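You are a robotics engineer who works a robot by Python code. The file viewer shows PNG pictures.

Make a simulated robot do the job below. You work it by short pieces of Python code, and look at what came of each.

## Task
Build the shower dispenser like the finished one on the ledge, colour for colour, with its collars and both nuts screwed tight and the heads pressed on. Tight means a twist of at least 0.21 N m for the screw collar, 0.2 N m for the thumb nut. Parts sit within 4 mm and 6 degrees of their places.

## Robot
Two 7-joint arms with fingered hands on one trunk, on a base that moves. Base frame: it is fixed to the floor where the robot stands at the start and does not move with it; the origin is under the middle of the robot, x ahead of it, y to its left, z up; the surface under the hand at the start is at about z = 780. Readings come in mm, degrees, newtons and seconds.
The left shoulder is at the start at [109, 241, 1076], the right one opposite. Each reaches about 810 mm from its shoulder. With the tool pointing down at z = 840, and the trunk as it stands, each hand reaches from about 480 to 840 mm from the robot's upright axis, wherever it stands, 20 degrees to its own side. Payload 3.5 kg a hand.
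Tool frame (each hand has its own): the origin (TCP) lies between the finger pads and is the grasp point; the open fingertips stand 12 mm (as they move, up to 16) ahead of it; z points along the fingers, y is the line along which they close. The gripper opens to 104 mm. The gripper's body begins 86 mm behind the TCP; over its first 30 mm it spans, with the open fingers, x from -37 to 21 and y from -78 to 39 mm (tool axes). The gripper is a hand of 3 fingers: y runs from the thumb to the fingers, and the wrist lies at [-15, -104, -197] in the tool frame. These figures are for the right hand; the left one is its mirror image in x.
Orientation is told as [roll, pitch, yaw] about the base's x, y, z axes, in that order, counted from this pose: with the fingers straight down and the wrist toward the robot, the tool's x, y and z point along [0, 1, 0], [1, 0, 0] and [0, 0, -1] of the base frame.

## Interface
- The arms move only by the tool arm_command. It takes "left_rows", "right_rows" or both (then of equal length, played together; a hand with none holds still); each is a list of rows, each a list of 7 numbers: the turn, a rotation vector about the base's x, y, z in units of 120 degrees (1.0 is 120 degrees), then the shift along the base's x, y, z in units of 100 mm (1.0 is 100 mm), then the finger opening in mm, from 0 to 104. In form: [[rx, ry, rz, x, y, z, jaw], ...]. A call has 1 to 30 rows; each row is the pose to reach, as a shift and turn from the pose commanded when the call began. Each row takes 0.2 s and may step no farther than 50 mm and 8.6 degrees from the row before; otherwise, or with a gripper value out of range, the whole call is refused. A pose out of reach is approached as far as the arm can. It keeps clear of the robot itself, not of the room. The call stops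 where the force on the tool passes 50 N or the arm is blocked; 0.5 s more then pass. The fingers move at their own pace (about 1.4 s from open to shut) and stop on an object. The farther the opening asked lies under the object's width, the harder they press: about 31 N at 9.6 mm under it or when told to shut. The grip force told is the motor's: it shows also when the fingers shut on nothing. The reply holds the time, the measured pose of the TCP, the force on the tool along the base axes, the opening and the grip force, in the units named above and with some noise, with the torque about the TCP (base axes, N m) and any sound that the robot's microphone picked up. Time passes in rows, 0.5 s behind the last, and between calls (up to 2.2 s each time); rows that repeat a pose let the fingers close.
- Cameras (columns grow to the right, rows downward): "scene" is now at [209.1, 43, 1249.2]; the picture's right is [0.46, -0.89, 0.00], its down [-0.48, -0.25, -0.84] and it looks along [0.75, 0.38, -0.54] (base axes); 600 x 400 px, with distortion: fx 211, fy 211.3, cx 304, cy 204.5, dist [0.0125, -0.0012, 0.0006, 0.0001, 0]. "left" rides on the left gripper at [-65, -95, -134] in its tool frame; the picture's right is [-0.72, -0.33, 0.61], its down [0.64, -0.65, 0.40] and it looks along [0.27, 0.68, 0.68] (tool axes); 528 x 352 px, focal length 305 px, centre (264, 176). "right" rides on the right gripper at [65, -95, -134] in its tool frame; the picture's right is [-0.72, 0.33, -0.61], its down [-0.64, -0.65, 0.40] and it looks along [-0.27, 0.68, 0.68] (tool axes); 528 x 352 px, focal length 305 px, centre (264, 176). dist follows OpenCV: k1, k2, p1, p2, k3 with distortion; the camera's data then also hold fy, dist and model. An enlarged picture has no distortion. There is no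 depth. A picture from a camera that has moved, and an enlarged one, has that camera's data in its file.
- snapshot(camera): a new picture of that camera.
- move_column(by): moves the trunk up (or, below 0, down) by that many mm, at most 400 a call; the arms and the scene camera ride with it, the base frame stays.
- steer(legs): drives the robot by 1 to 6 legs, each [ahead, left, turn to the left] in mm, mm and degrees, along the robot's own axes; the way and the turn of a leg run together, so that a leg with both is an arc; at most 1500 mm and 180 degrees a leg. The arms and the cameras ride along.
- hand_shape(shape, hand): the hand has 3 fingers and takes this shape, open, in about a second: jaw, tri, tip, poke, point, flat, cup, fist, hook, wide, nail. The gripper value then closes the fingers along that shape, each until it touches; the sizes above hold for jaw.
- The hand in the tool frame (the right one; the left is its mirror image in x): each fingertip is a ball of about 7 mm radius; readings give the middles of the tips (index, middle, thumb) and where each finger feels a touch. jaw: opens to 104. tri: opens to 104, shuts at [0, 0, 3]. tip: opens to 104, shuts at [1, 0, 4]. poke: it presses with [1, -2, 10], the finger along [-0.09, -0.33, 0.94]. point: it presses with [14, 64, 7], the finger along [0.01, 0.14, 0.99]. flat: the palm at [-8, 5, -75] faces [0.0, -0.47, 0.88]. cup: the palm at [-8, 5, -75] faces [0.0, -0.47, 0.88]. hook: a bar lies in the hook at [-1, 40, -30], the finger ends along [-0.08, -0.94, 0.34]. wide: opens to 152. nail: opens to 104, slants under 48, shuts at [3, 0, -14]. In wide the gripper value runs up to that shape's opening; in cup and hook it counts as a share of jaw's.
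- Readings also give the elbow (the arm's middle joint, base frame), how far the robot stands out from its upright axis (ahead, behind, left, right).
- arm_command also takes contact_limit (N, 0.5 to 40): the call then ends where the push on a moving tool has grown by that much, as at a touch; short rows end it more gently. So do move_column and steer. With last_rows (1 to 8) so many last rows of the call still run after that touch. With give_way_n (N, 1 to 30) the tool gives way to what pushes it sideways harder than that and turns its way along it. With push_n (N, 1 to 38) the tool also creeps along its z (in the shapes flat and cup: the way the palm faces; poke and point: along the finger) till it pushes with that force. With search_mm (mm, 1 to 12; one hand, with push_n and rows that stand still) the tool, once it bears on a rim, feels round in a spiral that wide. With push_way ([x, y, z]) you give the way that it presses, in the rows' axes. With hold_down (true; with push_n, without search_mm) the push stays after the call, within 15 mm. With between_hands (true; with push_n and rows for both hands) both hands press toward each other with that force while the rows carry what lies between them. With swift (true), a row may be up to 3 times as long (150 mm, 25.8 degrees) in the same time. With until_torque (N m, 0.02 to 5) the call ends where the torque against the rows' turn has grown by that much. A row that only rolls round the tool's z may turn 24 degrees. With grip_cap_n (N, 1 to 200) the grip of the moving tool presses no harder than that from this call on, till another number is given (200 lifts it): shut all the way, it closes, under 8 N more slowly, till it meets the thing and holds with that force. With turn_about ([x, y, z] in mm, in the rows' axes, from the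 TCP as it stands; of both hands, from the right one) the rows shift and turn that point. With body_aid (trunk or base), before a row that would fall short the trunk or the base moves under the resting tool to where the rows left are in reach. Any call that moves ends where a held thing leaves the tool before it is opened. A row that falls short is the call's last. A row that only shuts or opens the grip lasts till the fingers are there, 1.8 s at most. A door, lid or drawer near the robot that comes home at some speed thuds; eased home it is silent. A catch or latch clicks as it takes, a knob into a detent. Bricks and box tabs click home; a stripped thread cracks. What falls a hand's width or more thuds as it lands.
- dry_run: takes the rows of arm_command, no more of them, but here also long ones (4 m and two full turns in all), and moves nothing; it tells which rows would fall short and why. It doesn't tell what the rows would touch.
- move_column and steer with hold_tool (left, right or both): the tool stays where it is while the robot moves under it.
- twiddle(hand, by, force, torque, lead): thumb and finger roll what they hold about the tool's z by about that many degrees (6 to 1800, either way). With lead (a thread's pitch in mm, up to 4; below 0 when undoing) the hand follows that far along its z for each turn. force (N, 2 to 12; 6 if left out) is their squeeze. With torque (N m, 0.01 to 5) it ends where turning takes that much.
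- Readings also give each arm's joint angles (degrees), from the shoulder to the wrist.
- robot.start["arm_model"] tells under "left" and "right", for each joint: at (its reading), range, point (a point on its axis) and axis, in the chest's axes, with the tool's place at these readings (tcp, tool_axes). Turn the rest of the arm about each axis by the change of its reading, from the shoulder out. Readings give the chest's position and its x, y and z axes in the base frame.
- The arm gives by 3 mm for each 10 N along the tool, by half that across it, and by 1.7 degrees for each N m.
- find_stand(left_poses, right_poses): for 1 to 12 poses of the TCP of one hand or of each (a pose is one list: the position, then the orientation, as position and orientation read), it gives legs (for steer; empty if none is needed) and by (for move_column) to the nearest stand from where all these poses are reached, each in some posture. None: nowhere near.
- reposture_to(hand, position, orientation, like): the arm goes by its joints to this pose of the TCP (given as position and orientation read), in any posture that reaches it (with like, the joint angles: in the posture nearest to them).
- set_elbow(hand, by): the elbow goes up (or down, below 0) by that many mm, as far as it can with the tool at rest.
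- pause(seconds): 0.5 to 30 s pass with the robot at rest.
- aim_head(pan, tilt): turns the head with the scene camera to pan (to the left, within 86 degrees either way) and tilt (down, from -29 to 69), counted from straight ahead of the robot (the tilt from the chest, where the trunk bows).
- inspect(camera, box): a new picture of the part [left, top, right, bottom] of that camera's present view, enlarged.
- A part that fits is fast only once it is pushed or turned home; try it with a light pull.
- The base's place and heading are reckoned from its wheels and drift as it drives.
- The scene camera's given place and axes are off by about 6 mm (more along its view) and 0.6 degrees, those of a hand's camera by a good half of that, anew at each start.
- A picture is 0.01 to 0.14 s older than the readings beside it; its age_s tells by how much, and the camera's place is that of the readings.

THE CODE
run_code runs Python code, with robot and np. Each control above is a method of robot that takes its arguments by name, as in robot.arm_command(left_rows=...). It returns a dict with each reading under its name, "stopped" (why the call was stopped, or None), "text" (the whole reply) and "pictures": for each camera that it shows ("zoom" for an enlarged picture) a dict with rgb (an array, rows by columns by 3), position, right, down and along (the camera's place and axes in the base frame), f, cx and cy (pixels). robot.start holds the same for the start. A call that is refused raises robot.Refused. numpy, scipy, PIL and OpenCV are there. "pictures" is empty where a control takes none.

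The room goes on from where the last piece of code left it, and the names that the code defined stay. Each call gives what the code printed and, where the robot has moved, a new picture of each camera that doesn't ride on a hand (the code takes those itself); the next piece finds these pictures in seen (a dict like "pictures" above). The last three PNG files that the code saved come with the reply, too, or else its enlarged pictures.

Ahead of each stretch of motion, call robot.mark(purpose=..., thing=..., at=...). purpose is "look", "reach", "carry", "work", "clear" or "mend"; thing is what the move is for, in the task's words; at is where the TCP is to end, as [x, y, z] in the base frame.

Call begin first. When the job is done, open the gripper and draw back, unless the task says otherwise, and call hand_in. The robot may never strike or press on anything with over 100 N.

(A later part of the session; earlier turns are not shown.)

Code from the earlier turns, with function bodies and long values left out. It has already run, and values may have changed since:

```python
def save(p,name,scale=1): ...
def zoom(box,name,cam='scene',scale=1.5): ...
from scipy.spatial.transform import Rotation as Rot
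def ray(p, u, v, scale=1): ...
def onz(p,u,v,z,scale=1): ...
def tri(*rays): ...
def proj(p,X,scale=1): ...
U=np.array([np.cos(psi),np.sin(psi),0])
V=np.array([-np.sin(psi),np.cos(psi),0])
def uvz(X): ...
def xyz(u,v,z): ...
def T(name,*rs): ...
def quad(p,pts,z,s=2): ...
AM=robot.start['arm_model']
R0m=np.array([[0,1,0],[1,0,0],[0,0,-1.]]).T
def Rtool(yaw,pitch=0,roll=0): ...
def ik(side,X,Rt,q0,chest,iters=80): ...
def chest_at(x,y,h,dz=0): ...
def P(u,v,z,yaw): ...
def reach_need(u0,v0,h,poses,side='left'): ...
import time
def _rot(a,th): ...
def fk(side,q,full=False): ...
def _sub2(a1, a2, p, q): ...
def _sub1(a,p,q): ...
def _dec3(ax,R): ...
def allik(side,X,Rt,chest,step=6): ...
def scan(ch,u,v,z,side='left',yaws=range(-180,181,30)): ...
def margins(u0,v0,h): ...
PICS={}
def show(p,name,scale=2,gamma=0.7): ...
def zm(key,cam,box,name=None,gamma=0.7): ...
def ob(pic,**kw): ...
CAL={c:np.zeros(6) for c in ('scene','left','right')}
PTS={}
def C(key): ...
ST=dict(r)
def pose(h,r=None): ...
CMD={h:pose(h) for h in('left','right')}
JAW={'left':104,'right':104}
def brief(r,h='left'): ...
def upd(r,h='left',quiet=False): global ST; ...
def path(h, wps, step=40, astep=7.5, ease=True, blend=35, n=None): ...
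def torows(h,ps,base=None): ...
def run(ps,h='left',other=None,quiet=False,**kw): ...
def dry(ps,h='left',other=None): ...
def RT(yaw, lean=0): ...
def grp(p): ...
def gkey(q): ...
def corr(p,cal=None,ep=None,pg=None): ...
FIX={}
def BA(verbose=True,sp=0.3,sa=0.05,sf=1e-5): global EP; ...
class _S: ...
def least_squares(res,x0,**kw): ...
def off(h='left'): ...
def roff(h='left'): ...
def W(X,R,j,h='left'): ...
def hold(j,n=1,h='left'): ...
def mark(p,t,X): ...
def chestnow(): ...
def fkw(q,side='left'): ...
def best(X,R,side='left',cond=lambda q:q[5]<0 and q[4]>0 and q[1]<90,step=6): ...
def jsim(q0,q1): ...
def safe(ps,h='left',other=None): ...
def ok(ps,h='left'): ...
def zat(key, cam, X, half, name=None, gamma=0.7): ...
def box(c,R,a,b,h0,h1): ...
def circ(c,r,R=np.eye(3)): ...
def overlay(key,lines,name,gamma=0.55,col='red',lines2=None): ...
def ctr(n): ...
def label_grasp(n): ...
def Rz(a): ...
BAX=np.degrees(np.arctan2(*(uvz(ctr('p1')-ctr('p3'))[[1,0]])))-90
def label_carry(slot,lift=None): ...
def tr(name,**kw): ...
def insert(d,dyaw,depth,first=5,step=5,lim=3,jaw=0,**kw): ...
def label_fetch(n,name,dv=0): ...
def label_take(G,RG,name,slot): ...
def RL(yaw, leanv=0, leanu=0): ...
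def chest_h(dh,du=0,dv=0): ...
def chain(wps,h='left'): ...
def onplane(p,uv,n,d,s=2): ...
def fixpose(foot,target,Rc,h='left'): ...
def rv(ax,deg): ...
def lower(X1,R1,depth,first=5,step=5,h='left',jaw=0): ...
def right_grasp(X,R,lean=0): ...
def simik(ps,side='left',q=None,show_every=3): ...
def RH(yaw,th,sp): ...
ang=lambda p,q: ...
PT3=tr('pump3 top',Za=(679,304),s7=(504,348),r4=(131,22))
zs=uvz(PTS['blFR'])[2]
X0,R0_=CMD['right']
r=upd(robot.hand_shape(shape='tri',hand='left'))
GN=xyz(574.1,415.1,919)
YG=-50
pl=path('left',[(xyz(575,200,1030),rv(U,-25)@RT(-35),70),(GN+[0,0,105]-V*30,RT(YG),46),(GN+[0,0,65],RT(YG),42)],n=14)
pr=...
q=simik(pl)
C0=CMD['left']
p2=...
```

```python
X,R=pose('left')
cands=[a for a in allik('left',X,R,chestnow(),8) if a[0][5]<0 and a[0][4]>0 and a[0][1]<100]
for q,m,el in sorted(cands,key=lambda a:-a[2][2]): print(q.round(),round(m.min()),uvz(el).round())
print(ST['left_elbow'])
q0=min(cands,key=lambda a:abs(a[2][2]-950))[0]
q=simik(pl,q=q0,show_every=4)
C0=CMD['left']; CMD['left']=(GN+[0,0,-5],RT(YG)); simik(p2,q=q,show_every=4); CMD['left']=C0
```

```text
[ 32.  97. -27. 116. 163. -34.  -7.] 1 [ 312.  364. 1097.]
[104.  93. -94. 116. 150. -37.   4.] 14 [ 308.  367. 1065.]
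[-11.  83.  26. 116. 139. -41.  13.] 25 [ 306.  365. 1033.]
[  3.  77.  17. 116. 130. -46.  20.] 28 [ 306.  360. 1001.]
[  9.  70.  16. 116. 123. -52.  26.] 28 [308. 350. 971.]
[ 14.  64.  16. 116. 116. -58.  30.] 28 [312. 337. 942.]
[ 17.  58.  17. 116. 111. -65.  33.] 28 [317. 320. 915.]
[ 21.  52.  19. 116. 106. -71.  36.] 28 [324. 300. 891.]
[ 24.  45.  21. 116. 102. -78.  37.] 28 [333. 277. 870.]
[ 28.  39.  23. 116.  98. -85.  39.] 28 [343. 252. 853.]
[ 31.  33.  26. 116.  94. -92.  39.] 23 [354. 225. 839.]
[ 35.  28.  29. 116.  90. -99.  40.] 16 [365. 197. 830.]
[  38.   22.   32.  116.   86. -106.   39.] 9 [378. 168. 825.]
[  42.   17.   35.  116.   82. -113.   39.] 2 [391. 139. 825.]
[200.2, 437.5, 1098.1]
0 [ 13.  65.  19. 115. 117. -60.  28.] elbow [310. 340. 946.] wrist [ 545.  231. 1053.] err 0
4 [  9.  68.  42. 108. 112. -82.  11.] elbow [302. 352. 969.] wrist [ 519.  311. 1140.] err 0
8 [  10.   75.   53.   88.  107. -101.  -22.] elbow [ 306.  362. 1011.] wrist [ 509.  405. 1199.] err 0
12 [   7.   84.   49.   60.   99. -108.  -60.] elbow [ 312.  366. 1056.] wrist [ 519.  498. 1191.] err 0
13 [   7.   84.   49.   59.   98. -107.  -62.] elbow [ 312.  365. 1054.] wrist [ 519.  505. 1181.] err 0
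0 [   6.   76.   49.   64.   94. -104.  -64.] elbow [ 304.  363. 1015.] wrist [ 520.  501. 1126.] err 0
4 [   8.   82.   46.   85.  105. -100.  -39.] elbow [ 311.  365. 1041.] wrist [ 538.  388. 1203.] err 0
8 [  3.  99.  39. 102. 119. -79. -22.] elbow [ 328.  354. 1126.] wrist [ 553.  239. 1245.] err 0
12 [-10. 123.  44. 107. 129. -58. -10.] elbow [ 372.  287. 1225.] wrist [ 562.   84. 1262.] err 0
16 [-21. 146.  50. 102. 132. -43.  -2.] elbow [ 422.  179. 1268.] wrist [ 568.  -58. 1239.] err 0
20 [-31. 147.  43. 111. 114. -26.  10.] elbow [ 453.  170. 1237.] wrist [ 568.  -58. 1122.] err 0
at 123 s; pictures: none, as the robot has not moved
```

```python
def simchain(legs,q,start,show_every=99):
    C0=CMD['left']; CMD['left']=start
    for name,wps in legs:
        ps=path('left',[(X,R,0) for X,R in wps]); print(name,end=': ')
        import io,contextlib
        f=io.StringIO()
        with contextlib.redirect_stdout(f): q=simik(ps,q=q,show_every=1)
        L=f.getvalue().strip().split('\n'); print(L[-1]) if show_every>50 else print('\n'.join(L[::show_every]+[L[-1]]))
        CMD['left']=wps[-1]
    CMD['left']=C0; return q
ON=xyz(604.2,513.3,919)
legs=[('to green',[(xyz(585,200,985),rv(U,-25)@RT(-35)),(GN+[0,0,60]-V*30,RT(YG)),(GN+[0,0,-8],RT(YG))]),
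('to p1',[(GN+[0,0,35],RT(YG)),(xyz(590,300,960),RT(YG)),(xyz(670,-60,975),RT(-60)),(xyz(660,-160,985),RT(-64)),(xyz(600,-159,975),RT(-64)),(xyz(600,-159,918),RT(-64))]),
('to orange',[(xyz(600,-159,975),RT(-64)),(xyz(590,300,970),RT(20)),(ON+[0,0,55],RT(50)),(ON+[0,0,-8],RT(50))]),
('to p3',[(ON+[0,0,40],RT(50)),(xyz(600,330,960),RT(25)),(xyz(670,-60,975),RT(-40)),(xyz(670,-295,985),RT(-60)),(xyz(601,-295,975),RT(-60)),(xyz(601,-295,918),RT(-60))]),
('to plate',[(xyz(601,-295,985),RT(-60)),(xyz(620,-50,985),RT(-30)),(xyz(740,360,900),RT(0)),(xyz(755,386,785),RT(0))])]
for ez in (950,900):
    q0=min(cands,key=lambda a:abs(a[2][2]-ez))[0]; simchain(legs,q0,CMD['left'])
```

```text
to green: 14 [   2.   75.   50.   64.   95. -102.  -66.] elbow [ 299.  363. 1008.] wrist [ 519.  505. 1108.] err 0
to p1: 19 [-32. 147.  43. 111. 112. -25.  11.] elbow [ 456.  169. 1233.] wrist [ 568.  -58. 1115.] err 0
to orange: 21 [ 36. 116. -46.  81.  89. -45.  52.] elbow [ 270.  354. 1179.] wrist [ 525.  443. 1108.] err 0
to p3: 25 [-59. 147.  87. 108.  81. -54.  37.] elbow [ 506.  149. 1138.] wrist [ 539. -129. 1149.] err 72
to plate: 23 [-66. 106.  54.  53. 121. -34. -18.] elbow [ 395.  324. 1067.] wrist [650. 401. 982.] err 0
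to green: 14 [  11.   73.   47.   64.   89. -106.  -65.] elbow [308. 358. 997.] wrist [ 519.  505. 1108.] err 0
to p1: 19 [-32. 147.  43. 111. 112. -25.  11.] elbow [ 456.  169. 1233.] wrist [ 568.  -58. 1115.] err 0
to orange: 21 [ 36. 116. -46.  81.  89. -45.  52.] elbow [ 270.  354. 1179.] wrist [ 525.  443. 1108.] err 0
to p3: 25 [-59. 147.  87. 108.  81. -54.  37.] elbow [ 506.  149. 1138.] wrist [ 539. -129. 1149.] err 72
to plate: 23 [-66. 106.  54.  53. 121. -34. -18.] elbow [ 395.  324. 1067.] wrist [650. 401. 982.] err 0
at 123 s; pictures: none, as the robot has not moved
```

```python
def simfast(ps,q,ch,side='left',its=6):
    cp,cR=ch; rng=np.array(AM[side]['range']); worst=0; log=[]
    for X,R,j in ps:
        Xc=cR.T@(X-cp);Rc=cR.T@R
        for it in range(its):
            x,r_,pts,axs=fk(side,q,True); M=Rc@r_.T; e=np.r_[(Xc-x)/200,0.5*np.array([M[2,1]-M[1,2],M[0,2]-M[2,0],M[1,0]-M[0,1]])]
            J=np.vstack([np.cross(axs,x-pts).T/200,axs.T]); free=np.ones(7,bool)
            for k in range(3):
                dq=np.zeros(7); Jf=J[:,free]; dq[free]=Jf.T@np.linalg.solve(Jf@Jf.T+1e-3*np.eye(6),e)*(0.5 if it<2 else 0.9)
                qn=q+np.degrees(dq); bad=((qn<rng[:,0])|(qn>rng[:,1]))&free
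                if not bad.any(): break
                free&=~bad
            q=np.clip(qn,rng[:,0],rng[:,1])
        worst=max(worst,np.linalg.norm(e)*200); log.append((q.copy(),cp+pts[3]@cR.T,cp+pts[5]@cR.T))
    return q,worst,log
def job(yb=-60,yp=20):
    L=[('green',[(xyz(585,200,1000),rv(U,-25)@RT(-35)),(GN+[0,0,60]-V*30,RT(YG)),(GN+[0,0,-8],RT(YG))]),
    ('p1',[(GN+[0,0,35],RT(YG)),(xyz(590,300,960),RT(YG)),(xyz(670,-60,975),RT(-60)),(xyz(660,-160,985),RT(-64)),(xyz(600,-159,975),RT(-64)),(xyz(600,-159,918),RT(-64))]),
    ('orange',[(xyz(600,-159,975),RT(-64)),(xyz(590,300,970),RT(20)),(ON+[0,0,55],RT(50)),(ON+[0,0,-8],RT(50))]),
    ('p3',[(ON+[0,0,40],RT(50)),(xyz(600,330,960),RT(25)),(xyz(670,-60,975),RT(-40)),(xyz(670,-295,985),RT(-60)),(xyz(601,-295,975),RT(-60)),(xyz(601,-295,918),RT(-60))]),
    ('plate',[(xyz(601,-295,985),RT(-60)),(xyz(620,-50,985),RT(-30)),(xyz(740,360,900),RT(0)),(xyz(755,386,785),RT(0))]),
    ('platep',[(xyz(755,386,860),RT(0)),(xyz(680,100,960),RT(0)),(xyz(601,-227,960),RT(0)),(xyz(601,-227,915),RT(0))])]
    prev=(601,-227,0)
    def trip(n,p,y,lift,d,yd,hi):
        nonlocal prev
        L.append((n,[(xyz(prev[0],prev[1],1010),RT(prev[2])),(xyz(p[0],p[1]-40,max(p[2]+70,900)),RT(y)),(xyz(*p),RT(y))]))
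        L.append((n+'>',[(xyz(p[0],p[1],p[2]+lift),RT(y)),(xyz(d[0],d[1]+40,hi),RT(yd)),(xyz(*d),RT(yd))])); prev=(d[0],d[1],yd)
    trip('n1',(652,347,798),0,60,(602,-345,930),yb,990); trip('n2',(497,206,798),yb,60,(600,-108,930),yb,980)
    for i,(v,vd) in enumerate(((414,-295),(468,-227),(522,-159))): trip('pump',(525,v,932),yp,80,(601,vd,950),yb,1080)
    for i,(p,vd) in enumerate((((584,328),-295),((564,276),-227),((492,308),-159))): trip('col',(*p,797),-40,60,(601,vd,925),yb,1010)
    for i,(v,vd) in enumerate(((414,-295),(468,-227),(523,-159))): trip('head',(674,v,803),90,60,(601,vd,975),-90,1020)
    return L
def evalstand(dh,du,dv,dz,verbose=False,**kw):
    cp,cR=chestnow(); hd=Rz(1.9)[:,0]; ax=Rz(1.9)[:,1]
    cp=cp+[0,0,dz]-hd*0.44*dz; cR=rv(ax,-0.065*dz)@cR
    c=np.array([83.8,-108.1,0]); ch=(c+Rz(dh)@(cp-c)+U*du+V*dv,Rz(dh)@cR)
    C0=CMD['left']; X,R=C0
    s=[a for a in allik('left',X,R,ch,10) if a[0][5]<0 and a[0][4]>0 and a[0][1]<90 and a[0][0]>-5]
    q=min(s,key=lambda a:abs(a[2][2]-(ch[0][2]-120)))[0]; out=[];rng=np.array(AM['left']['range'])
    for name,wps in job(**kw):
        ps=path('left',[(X,R,0) for X,R in wps],step=45,astep=8,blend=10); q,w,log=simfast(ps,q,ch); CMD['left']=wps[-1]
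        m=np.minimum(q-rng[:,0],rng[:,1]-q); out.append(f"{name}:{'X%d'%w if w>6 else ''}{'H' if q[1]>90 else ''}{m.min():.0f}")
        if verbose: print(name,q.round(),uvz(log[-1][1]).round(),round(w))
    CMD['left']=C0; print((dh,du,dv,dz),' '.join(out))
t=time.time()
for a in [(-18,0,0,0),(-25,-20,20,0),(0,45,0,100),(-10,20,0,100),(-12,40,20,150),(12,50,-30,0)]: evalstand(*a)
print(time.time()-t)
```

```text
(-18, 0, 0, 0) green:6 p1:H16 orange:23 p3:H13 plate:42 platep:H11 n1:35 n1>:H5 n2:14 n2>:H13 pump:14 pump>:H4 pump:23 pump>:H0 pump:14 pump>:H0 col:16 col>:H0 col:17 col>:H2 col:23 col>:H8 head:9 head>:X406H0 head:X252H29 head>:X230H0 head:X225H41 head>:X232H0
(-25, -20, 20, 0) green:6 p1:H16 orange:19 p3:H12 plate:42 platep:H15 n1:35 n1>:H13 n2:9 n2>:14 pump:14 pump>:H0 pump:19 pump>:H0 pump:12 pump>:H0 col:18 col>:H0 col:20 col>:H4 col:24 col>:H9 head:14 head>:X352H0 head:X348H1 head>:X423H1 head:X420H2 head>:X231H0
(0, 45, 0, 100) green:31 p1:H0 orange:42 p3:X94H1 plate:X88H1 platep:X149H0 n1:X152H19 n1>:X135H0 n2:X132H18 n2>:H1 pump:H20 pump>:X81H0 pump:X7615 pump>:X24H0 pump:X2020 pump>:H0 col:16 col>:X94H1 col:X8816 col>:X34H1 col:X288 col>:H0 head:H0 head>:X237H0 head:X234H0 head>:X377H0 head:X369H0 head>:X370H0
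(-10, 20, 0, 100) green:17 p1:29 orange:H32 p3:X21H0 plate:X25H1 platep:X137H2 n1:X137H45 n1>:X56H0 n2:X516 n2>:H0 pump:17 pump>:X16H0 pump:X1217 pump>:H0 pump:21 pump>:H0 col:19 col>:X23H1 col:X1815 col>:H0 col:18 col>:H6 head:H1 head>:X423H0 head:X498H0 head>:X489H0 head:X378H0 head>:X484H0
(-12, 40, 20, 150) green:19 p1:32 orange:39 p3:36 plate:34 platep:7 n1:H45 n1>:38 n2:H34 n2>:H9 pump:H16 pump>:X44H0 pump:X3814 pump>:H0 pump:24 pump>:H0 col:26 col>:X68H1 col:X5917 col>:X9H0 col:17 col>:H2 head:X74H1 head>:X54451 head:X172H1 head>:X94H0 head:X163H0 head>:X201H0
(12, 50, -30, 0) green:H34 p1:X11H1 orange:16 p3:X134H3 plate:X128H0 platep:X117H0 n1:X112H0 n1>:X172H1 n2:X1681 n2>:H9 pump:26 pump>:X167H3 pump:X15827 pump>:X93H1 pump:X5428 pump>:H0 col:0 col>:X130H1 col:X1235 col>:X56H0 col:X5416 col>:H0 head:H0 head>:X233H0 head:X231H11 head>:X222H0 head:X242H6 head>:X226H0
14.372100114822388
at 123 s; pictures: none, as the robot has not moved
```

```python
def evalq(q,L,ch=None,reset=None):
    ch=ch or chestnow(); C0=CMD['left']; rng=np.array(AM['left']['range'])
    for name,wps in L:
        ps=path('left',[(X,R,0) for X,R in wps],step=45,astep=8,blend=10); q,w,log=simfast(ps,q,ch); CMD['left']=wps[-1]
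        print(name,q.round(),uvz(log[-1][1]).round(),round(w))
    CMD['left']=C0; return q
q104=np.array([104,93,-94,116,150,-37,4.])
evalq(q104,job())
print('check against the orange label trip')
C0=CMD['left']; CMD['left']=(xyz(606,48,935),Rtool(38.9,1.5,4.1))
evalq(np.array([135.9,60.0,-110.8,127.2,71.6,-96.3,98.7]),[('pick',[(xyz(677,289,914),RL(0,-7)),(xyz(687,329,854),RL(0,-7))]),('slot3',[(xyz(687,329,829),RL(0,-7)),(xyz(687,329,899),RL(0,-7)),(xyz(620,120,945),RL(-55)),(xyz(525,-90,965),RL(-120)),(xyz(520,-280,955),RL(-174,7)),(xyz(559,-296,869),RL(-180,7))]),('green',[(xyz(535,-296,905),RL(-180,5)),(xyz(470,-220,925),RT(-180)),(xyz(448,-11,853),RT(-180))])]); CMD['left']=C0
```

```text
green [109. 100. -84.  64. 120. -86. -70.] [ 274.  375. 1069.] 0
p1 [109.  46. -85. 111.  84. -60.  19.] [ 492.  209. 1084.] 0
orange [114. 103. -88.  81.  61. -73.  44.] [ 257.  378. 1062.] 0
p3 [110.  20. -88.  93.  77. -61.  32.] [ 522.   79. 1095.] 0
plate [ 94.  76. -95.  53. 106. -40. -14.] [ 388.  328. 1046.] 0
platep [115.  18. -92. 104.  63. -95.  99.] [ 519.   67. 1116.] 0
n1 [ 106.   99. -105.   93.   81.  -40.   13.] [ 275.  375. 1059.] 0
n1> [113.  10. -89.  82.  80. -60.  31.] [ 516.   28. 1109.] 0
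n2 [ 107.  114. -106.  121.  110.  -51.  -51.] [ 195.  379. 1055.] 0
n2> [112.  55. -87. 116.  87. -61.  18.] [ 466.  251. 1094.] 0
pump [127. 122. -87. 110.  73. -79.  20.] [ 165.  371. 1019.] 0
pump> [112.  20. -84.  92.  79. -65.  30.] [ 521.   77. 1106.] 0
pump [125. 120. -86.  98.  76. -76.   9.] [ 172.  373. 1026.] 0
pump> [111.  32. -83. 103.  81. -66.  28.] [ 514.  143. 1099.] 0
pump [122. 117. -84.  83.  80. -73.  -2.] [ 188.  377. 1038.] 0
pump> [109.  44. -79. 111.  83. -67.  23.] [ 494.  204. 1088.] 0
col [ 102.  105. -101.   91.  121.  -49.  -55.] [ 244.  379. 1065.] 0
col> [109.  20. -84.  93.  76. -64.  31.] [ 522.   78. 1088.] 0
col [ 102.  109. -102.  106.  111.  -45.  -41.] [ 224.  380. 1065.] 0
col> [108.  33. -84. 104.  78. -64.  29.] [ 515.  145. 1086.] 0
col [ 112.  124. -107.  111.  109.  -54.  -49.] [ 146.  369. 1040.] 0
col> [109.  45. -85. 112.  82. -62.  24.] [ 493.  208. 1087.] 0
head [102.  77. -99.  73.  57. -87. 106.] [ 386.  331. 1057.] 0
head> [ 119.  -11. -141.    9.  132. -115.  172.] [ 483.  -67. 1114.] 264
head [ 100.   50. -129.    9.   98.  -73.   70.] [ 476.  235. 1029.] 229
head> [ 119.  -14. -131.   13.  116. -113.  171.] [ 471.  -85. 1117.] 262
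head [ 122.   68. -145.   44.   85.  -62.   88.] [ 415.  308. 1083.] 257
head> [ 103.   22.  -96.   29.  154. -113.  168.] [ 523.   86. 1061.] 230
check against the orange label trip
pick [ 134.   94. -120.   94.   70.  -55.   19.] [ 307.  367. 1057.] 0
slot3 [ 108.  -10. -100.   32.  135. -103. -124.] [ 483.  -73. 1076.] 0
green [ 115.   52. -106.  118.  128.  -88. -104.] [ 475.  239. 1097.] 0
at 123 s; pictures: none, as the robot has not moved
```

```python
mark('reach','green bottle',GN+[0,0,-5])
r=run(pl,'left',pr); brief(r,'right'); print(r['left_joint angles'],r['left_elbow'],r['chest position'],r['left_fingertips'])
X,R=pose('left')
for q,m,el in sorted([a for a in allik('left',X,R,chestnow(),10) if a[0][5]<0 and a[0][4]>0 and 1000<a[2][2]<1200],key=lambda a:-a[2][2]): print(q.round(),round(m.min()),uvz(el).round())
zat('t3','left',GN,75,'z0.png'); zat('t','scene',GN+[0,0,15],90,'z1.png'); zat('t2','right',GN+[0,0,15],80,'z2.png')
```

```text
t 126.6 left uvz [573.  414.7 982. ] rpy [0.4, -0.3, -33.9] F [0.3 0.7 0.3] M [ 0.03 -0.01  0.  ] gap 41.4 grip 0.1 stop: None
    left joints allow a turn about the tool's z of: [10.0, -230.0]
    right joints allow a turn about the tool's z of: [200.0, -40.0]
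t 126.6 right uvz [ 529.1 -570.1  977.4] rpy [22.8, -32.9, 55.4] F [ 0.4 -0.  -0.4] M [ 0.01  0.03 -0.01] gap 95.3 grip 0.1 stop: None
    left joints allow a turn about the tool's z of: [10.0, -230.0]
    right joints allow a turn about the tool's z of: [200.0, -40.0]
[61.1, 101.4, -36.3, 59.9, 127.0, -90.2, -69.3] [164.1, 435.6, 1114.5] [175.6, -105.5, 1073.1] [[-9.6, 27.2, 4.4], [8.5, 27.4, 4.2], [-0.1, -27.3, 2.4]]
[ 31. 114. -35.  59. 155. -80. -82.] 9 [ 281.  353. 1177.]
[ 38. 110. -33.  59. 146. -83. -77.] 18 [ 277.  361. 1158.]
[ 46. 106. -32.  59. 137. -86. -73.] 27 [ 276.  366. 1138.]
[ 57. 102. -34.  59. 128. -90. -70.] 25 [ 278.  370. 1118.]
[ 74.  98. -42.  59. 120. -94. -67.] 21 [ 283.  372. 1098.]
[108.  95. -67.  59. 112. -99. -65.] 16 [ 291.  371. 1079.]
[ -17.   85.   67.   59.  103. -104.  -63.] 11 [ 301.  369. 1062.]
[ 163.   95. -113.   59.  103. -104.  -63.] 7 [ 301.  369. 1062.]
[  18.   82.   42.   59.   95. -109.  -62.] 6 [ 314.  364. 1046.]
[  35.   78.   34.   59.   86. -114.  -62.] 1 [ 328.  357. 1033.]
at 128 s; pictures: scene, z0.png, z1.png, z2.png
```

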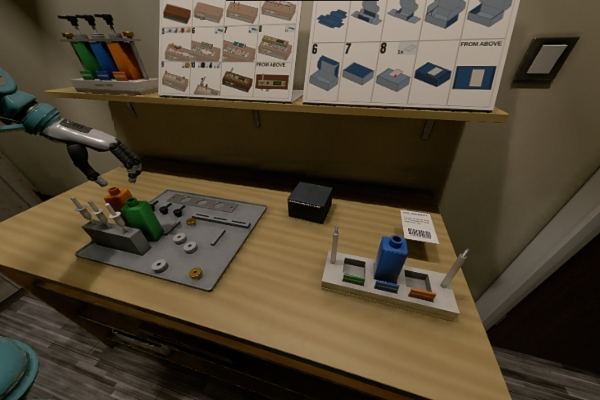

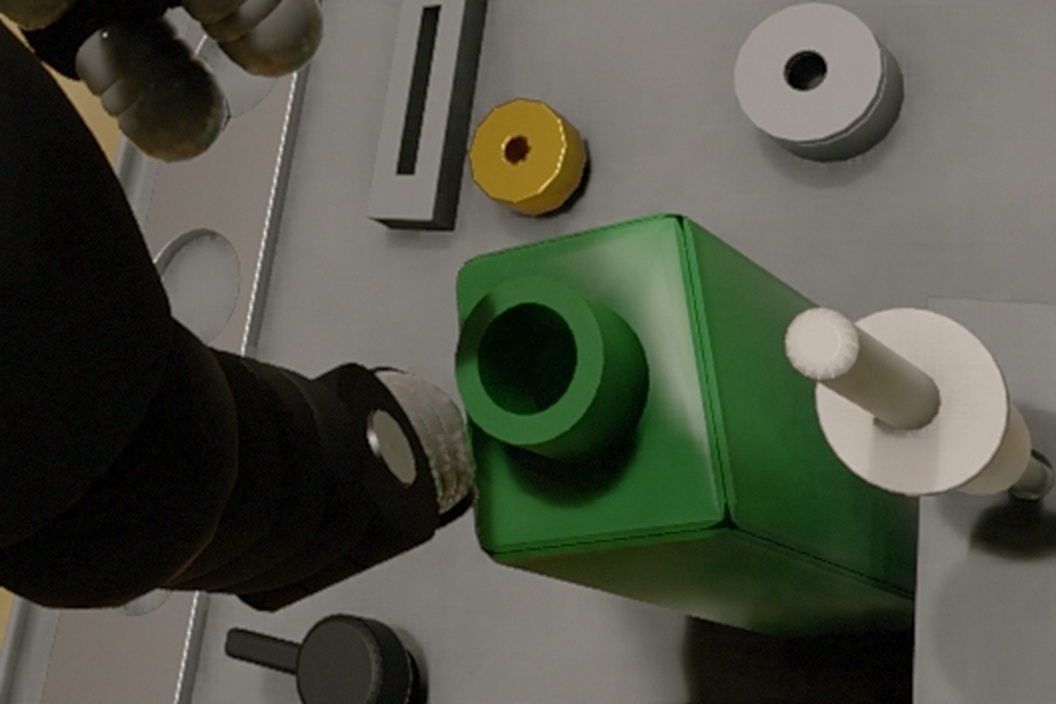

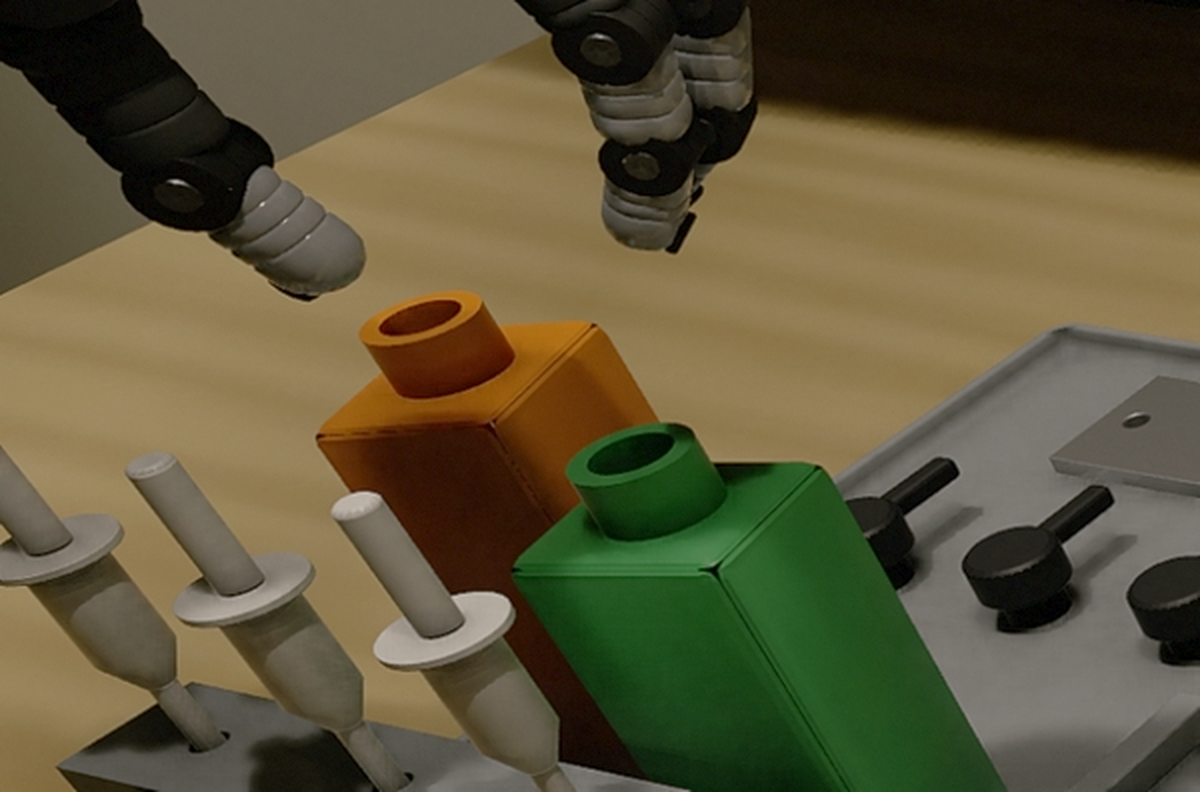

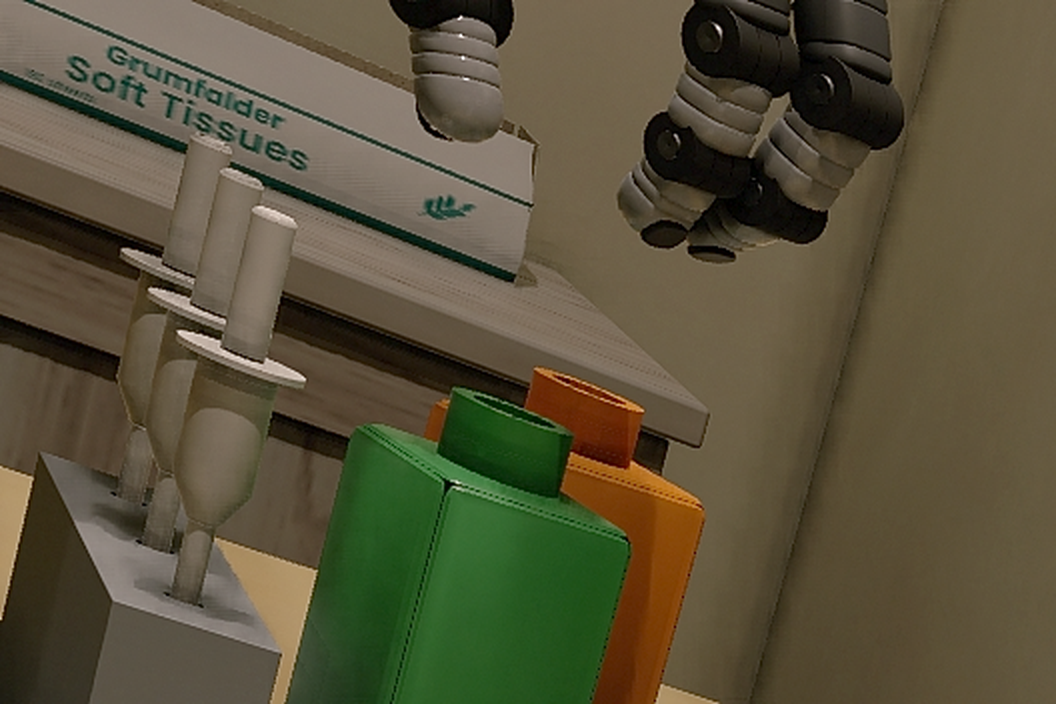

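```python
PICS['l9']=PICS['t3'];PICS['s8']=PICS['t'];PICS['r8']=PICS['t2']
ob('l9',greenN=(528,358),n1=(515,149),c1=(805,69),u3=(821,344),head3=(338,668),gFR=(681,216),gFL=(728,524))
ob('s8',greenN=(631,453),orangeN=(422,317),u3=(357,506),u2=(150,464),head2=(1011,554),gFR=(714,569),gFL=(514,571),hL=(1135,420))
ob('r8',greenN=(511,407),orangeN=(587,390),u3=(275,216),u2=(242,179),u1=(211,144),gFR=(450,484))
ob('Za',u1=(238,249),u2=(455,277),u3=(679,304)); ob('Lb',u2=(524,694))
BA(False,sp=0.5,sa=0.08)
for n in ['greenN','orangeN','gFR','gFL','u1','u2','u3','n1','c1','head3','head2']: print(n,uvz(PTS[n]))
print(CAL)
quad(C('l9'),[(462,266),(681,216),(728,524),(490,556)],PTS['gFR'][2])
GN=PTS['greenN'].copy(); RG=RT(YG); G=GN+[0,0,-8]-RG@np.array([-0.3,0,3.5])
ps=safe(path('left',[(G+[0,0,25],RG,40),(G,RG,38)],step=22,blend=15))
r=run(ps); print(r['left_joint angles'],r['left_elbow'],uvz(pose('left')[0]-G))
evalq(np.array(r['left_joint angles']),job()[1:4])
```

```text
greenN [573.53 415.11 919.51]
orangeN [603.79 513.66 919.32]
gFR [561.52 389.26 902.23]
gFL [550.05 431.32 902.02]
u1 [524.05 522.51 941.15]
u2 [524.4  467.17 941.59]
u3 [525.08 413.78 941.38]
n1 [652.49 346.88 799.45]
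c1 [583.36 328.3  800.48]
head3 [676.35 417.09 804.27]
head2 [674.17 469.47 805.25]
{'scene': array([ 2.39, -2.37,  9.2 , -0.09, -0.68,  0.35]), 'left': array([-3.12,  1.52, -4.73,  0.11,  0.18, -0.08]), 'right': array([-1.45,  1.91, -6.2 ,  0.6 , -0.22, -0.01])}
   [597.22 398.93 902.23] len 37.5 ang -165.0
   [561.03 389.24 902.23] len 43.5 ang 104.7
   [549.95 431.35 902.23] len 36.5 ang 16.0
   [584.99 441.41 902.23] len 44.2 ang -73.9
t 131.7 left uvz [574.2 413.5 917.3] rpy [0.8, -0.2, -33.8] F [-0.3 -0.   6.9] M [0.11 0.13 0.02] gap 38.4 grip 0.0 stop: None
    left_touch: [-, [10.5, 25.1, 12.9], [-3.5, -30.3, 12.7]]
    left joints allow a turn about the tool's z of: [30.0, -80.0]
[63.7, 103.4, -54.7, 64.5, 135.9, -78.0, -76.3] [151.4, 435.2, 1114.0] [ 0.47 -1.85  2.29]
p1 [ 80.  36. -48. 110.  70. -85.  12.] [490. 171. 975.] 0
orange [ 59. 108. -53.  80.  76. -58.  50.] [ 256.  371. 1130.] 0
p3 [ 86.  12. -55.  92.  56. -85.  20.] [506.  45. 985.] 0
at 132 s; pictures: scene
```

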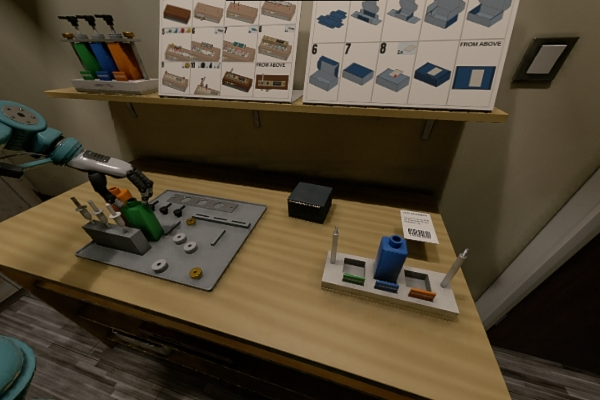

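```python
G=G+[0,0,3.2]
r=run([(G,RG,36),(G,RG,34)],quiet=True)
r=run(hold(0),grip_cap_n=14); print(r['left_fingertips'],uvz(pose('left')[0]-G))
mark('carry','green bottle',ctr('p1')+[0,0,112])
r=run([(G+[0,0,z],RG,0) for z in (4,12,24)]); print(r['left_fingertips'],r['left_joint angles'])
X,R=pose('left'); RB_=Rz(15.2+16.3)
L=box(np.array([GN[0],GN[1],904.4+24]),RB_,20.2,23.2,-118,0)
zat('t3','left',X+[0,0,-30],75); overlay('t3',L,'z0.png'); zat('t2','right',X+[0,0,-60],130); overlay('t2',L,'z2.png'); zat('t','scene',X+[0,0,-60],130); overlay('t',L,'z1.png')
```

```text
t 135.6 left uvz [573.2 414.5 917.3] rpy [0.6, 0.0, -33.9] F [ 0.5 -0.   1.2] M [-0.02 -0.03  0.02] gap 18.1 grip 0.0 stop: None
    left_mean force: [-0.04, 0.29, 1.98]
    left_touch: [-, [8.8, 12.1, 7.7], [-3.2, -17.7, 9.2]]
    right_mean force: [-0.07, 0.17, -0.03]
    left joints allow a turn about the tool's z of: [30.0, -80.0]
[[-8.8, 14.6, 3.6], [8.6, 15.8, 4.7], [-0.3, -18.5, 3.0]] [-0.58 -0.81 -0.91]
t 136.7 left uvz [573.9 415.4 941.7] rpy [0.2, 0.0, -33.8] F [-0.6 -0.3 -0.6] M [ 0.01 -0.01  0.01] gap 14.4 grip 9.5 stop: None
    left_touch: [[-6.4, 4.0, 4.7], [9.0, 8.7, 3.5], [0.3, -12.5, 2.5]]
    left joints allow a turn about the tool's z of: [20.0, -90.0]
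[[-9.3, 9.0, 4.3], [9.1, 14.6, 3.8], [-0.4, -17.1, 3.0]] [63.3, 102.5, -48.0, 62.3, 132.1, -83.5, -73.2]
at 138 s; pictures: scene, z0.png, z2.png, z1.png
```

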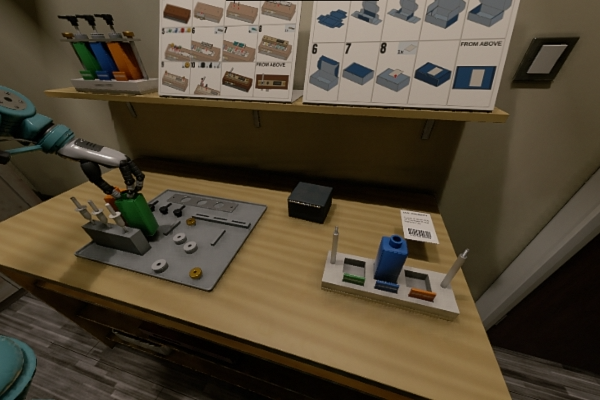

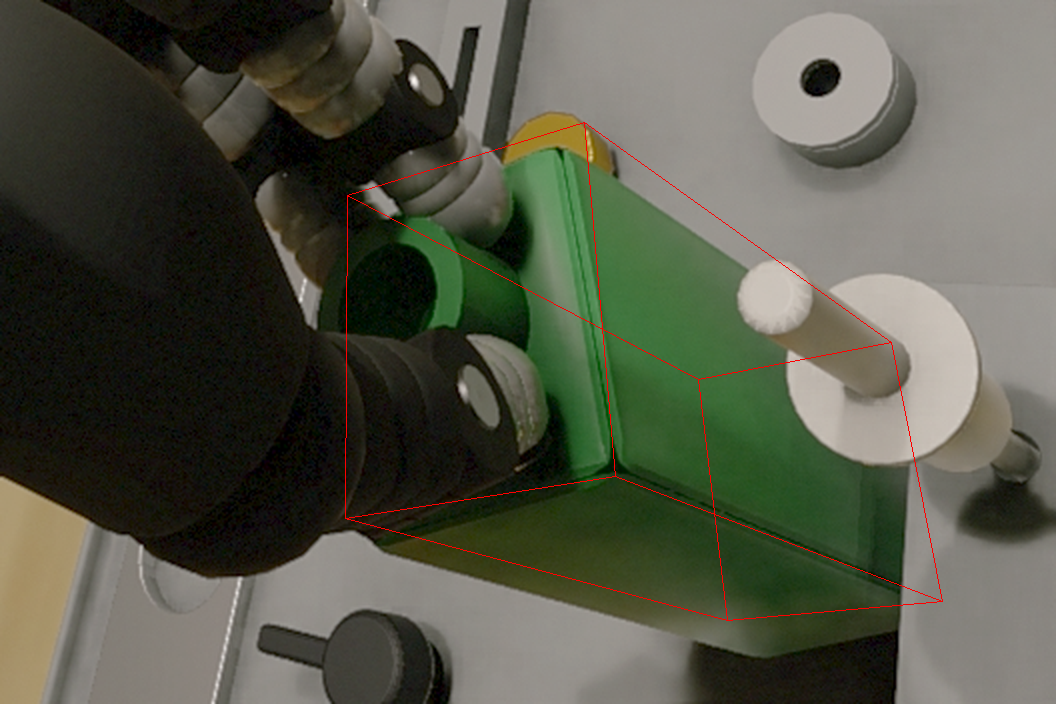

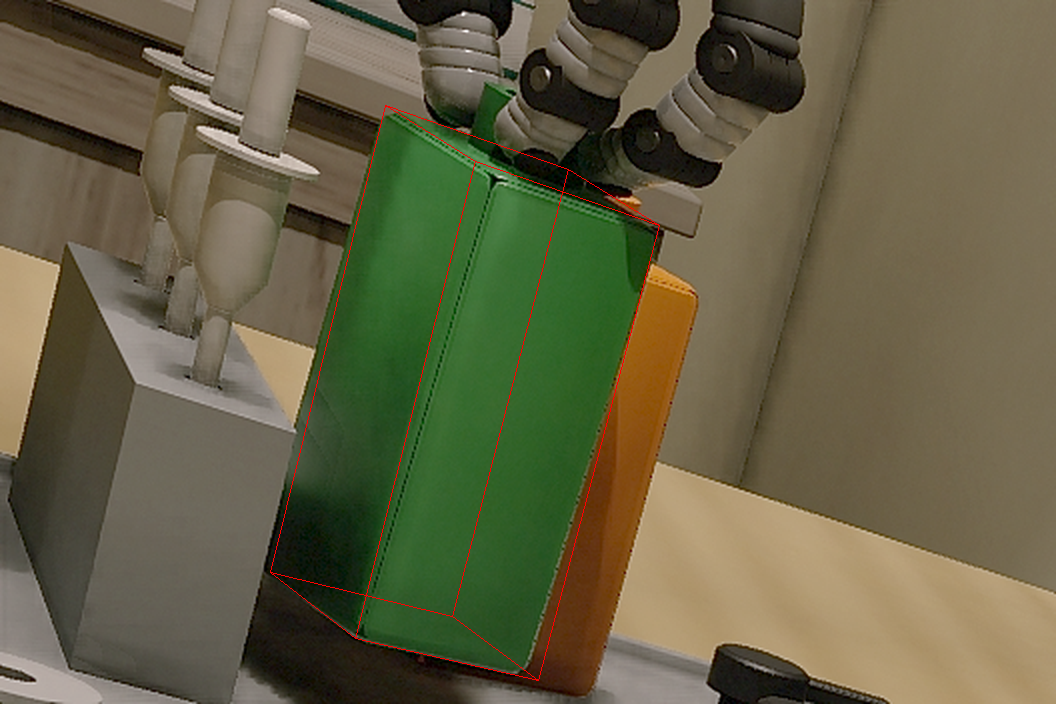

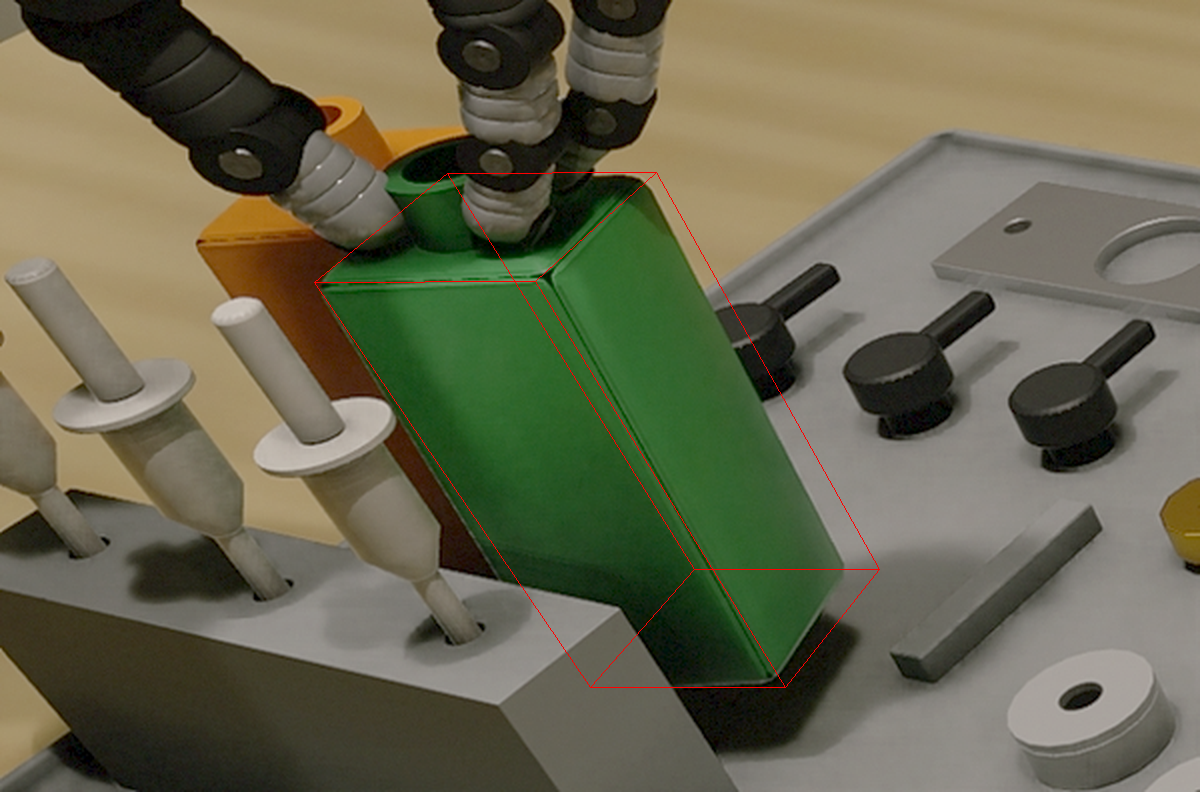

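```python
r=upd(robot.pause(seconds=1.5)); print(r['left_fingertips'])
zat('t3','left',X+[0,0,-30],75); overlay('t3',L,'z0.png')
```

```text
t 141.5 left uvz [574.2 415.5 941.5] rpy [0.1, 0.0, -33.9] F [-0.7  0.3  0.5] M [-0.02 -0.04  0.01] gap 12.0 grip 9.5 stop: None
    left_mean force: [0.19, 0.08, -0.59]
    left_touch: [[-5.3, 3.9, 3.8], [8.2, 9.8, 4.3], [0.0, -12.3, 2.3]]
    right_mean force: [-0.07, 0.1, 0.18]
[[-9.1, 7.8, 4.1], [9.1, 14.6, 3.8], [0.1, -17.6, 3.4]]
at 142 s; pictures: scene, z0.png
```

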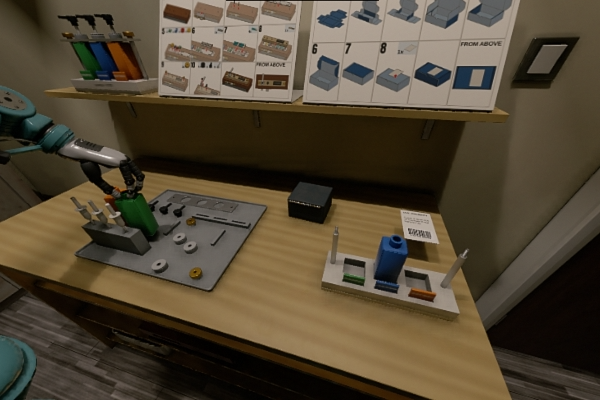

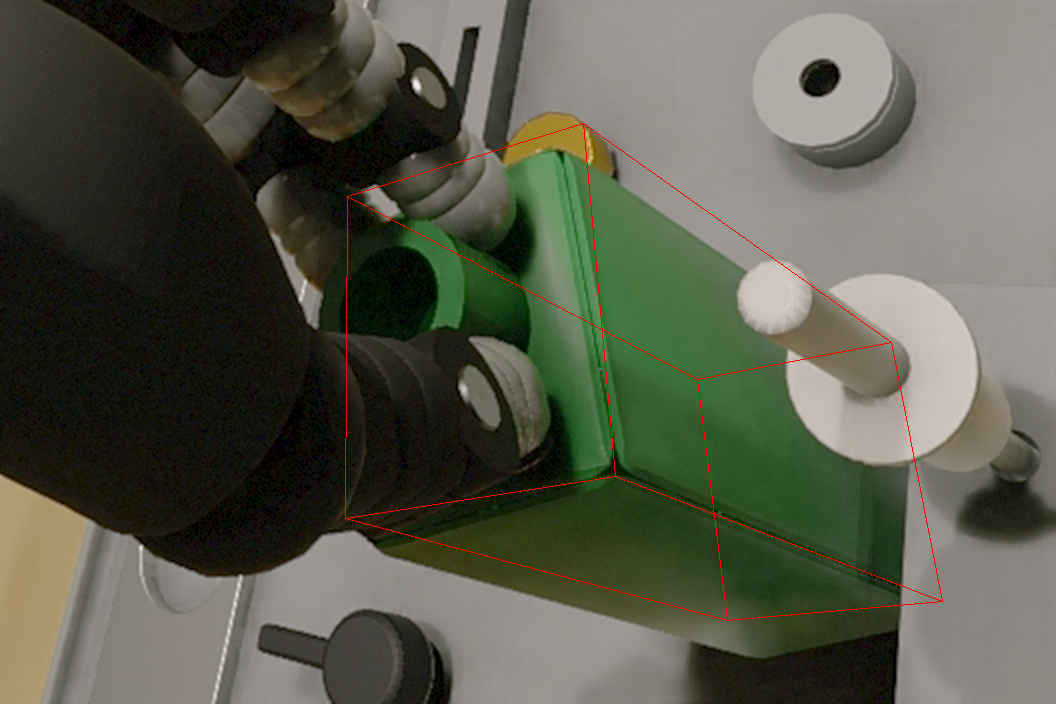

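```python
fr=tr('top FR',t3=(560,152),t=(549,272),t2=(494,182)); fl=tr('top FL',t3=(615,470),t=(322,287),t2=(388,113)); bfr=tr('bot FR',t=(773,680),t2=(360,640))
X,R=pose('left')
def bottle_frame(fr,fl,bfr):
    z=(fr-bfr)/np.linalg.norm(fr-bfr); y=fl-fr; y-=z*(y@z); y/=np.linalg.norm(y); x=np.cross(y,z)
    return bfr+x*18.9+y*21.8,np.c_[x,y,z]
foot,RBt=bottle_frame(fr,fl,bfr); print(uvz(foot),Rot.from_matrix(Rz(-16.3)@RBt).as_euler('xyz',degrees=True))
Rc=Rz(16.3+BAX)@RBt.T; RP=Rc@R; A=ctr('p1')+[0,0,12]+Rc@(X-foot); print(uvz(A),Rot.from_matrix(RP@R0m.T).as_euler('xyz',degrees=True))
za=A[2]
ps=safe(path('left',[(xyz(600,370,966),R,0),(xyz(660,60,966),RP,0),(xyz(672,-105,966),RP,0),(A+U*62+[0,0,10],RP,0),(A+[0,0,6],RP,0),(A,RP,0)],step=40,blend=22)); print(len(ps)); simik(ps,show_every=30)
r=run(ps); print(r['left_joint angles'],r['left_fingertips'],uvz(pose('left')[0]-A))
Pp=ctr('p1')
zat('t','scene',Pp+[0,0,50],120,'z0.png',0.55); zat('t2','right',Pp+[0,0,55],120,'z1.png',0.55); zat('t3','left',Pp+[0,0,40],90,'z2.png',0.55)
```

```text
top FR [565.05 390.68 925.79] [0.3, 0.9, 0.7]
top FL [548.66 431.41 927.03] [0.2, 0.3, 0.2]
bot FR [562.25 394.1  808.89] [0.1, 0.1]
[571.66 421.37 809.46] [ 2.06  0.64 21.93]
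[ 598.7  -160.64  959.53] [  0.08  -2.16 -55.14]
19
0 [ 63. 102. -45.  64. 130. -84. -70.] elbow [ 275.  372. 1110.] wrist [ 525.  493. 1146.] err 0
18 [ 86.  36. -48. 107.  79. -84.   5.] elbow [ 498.  173. 1003.] wrist [ 577.  -50. 1153.] err 0
t 148.0 left uvz [ 598.9 -161.8  958.6] rpy [0.1, -2.4, -55.2] F [-0.   0.2 -0.2] M [-0.    0.02  0.04] gap 12.1 grip 14.1 stop: None
    left_touch: [[-5.0, 3.5, 3.7], [9.1, 8.2, 2.9], [-0.9, -12.9, 2.7]]
    left joints allow a turn about the tool's z of: [150.0, -190.0]
[85.8, 36.3, -47.9, 107.4, 78.9, -83.8, 5.0] [[-9.1, 7.8, 4.1], [9.1, 14.6, 3.8], [0.2, -16.8, 3.1]] [ 0.16 -1.14 -0.93]
at 150 s; pictures: scene, z0.png, z1.png, z2.png
```

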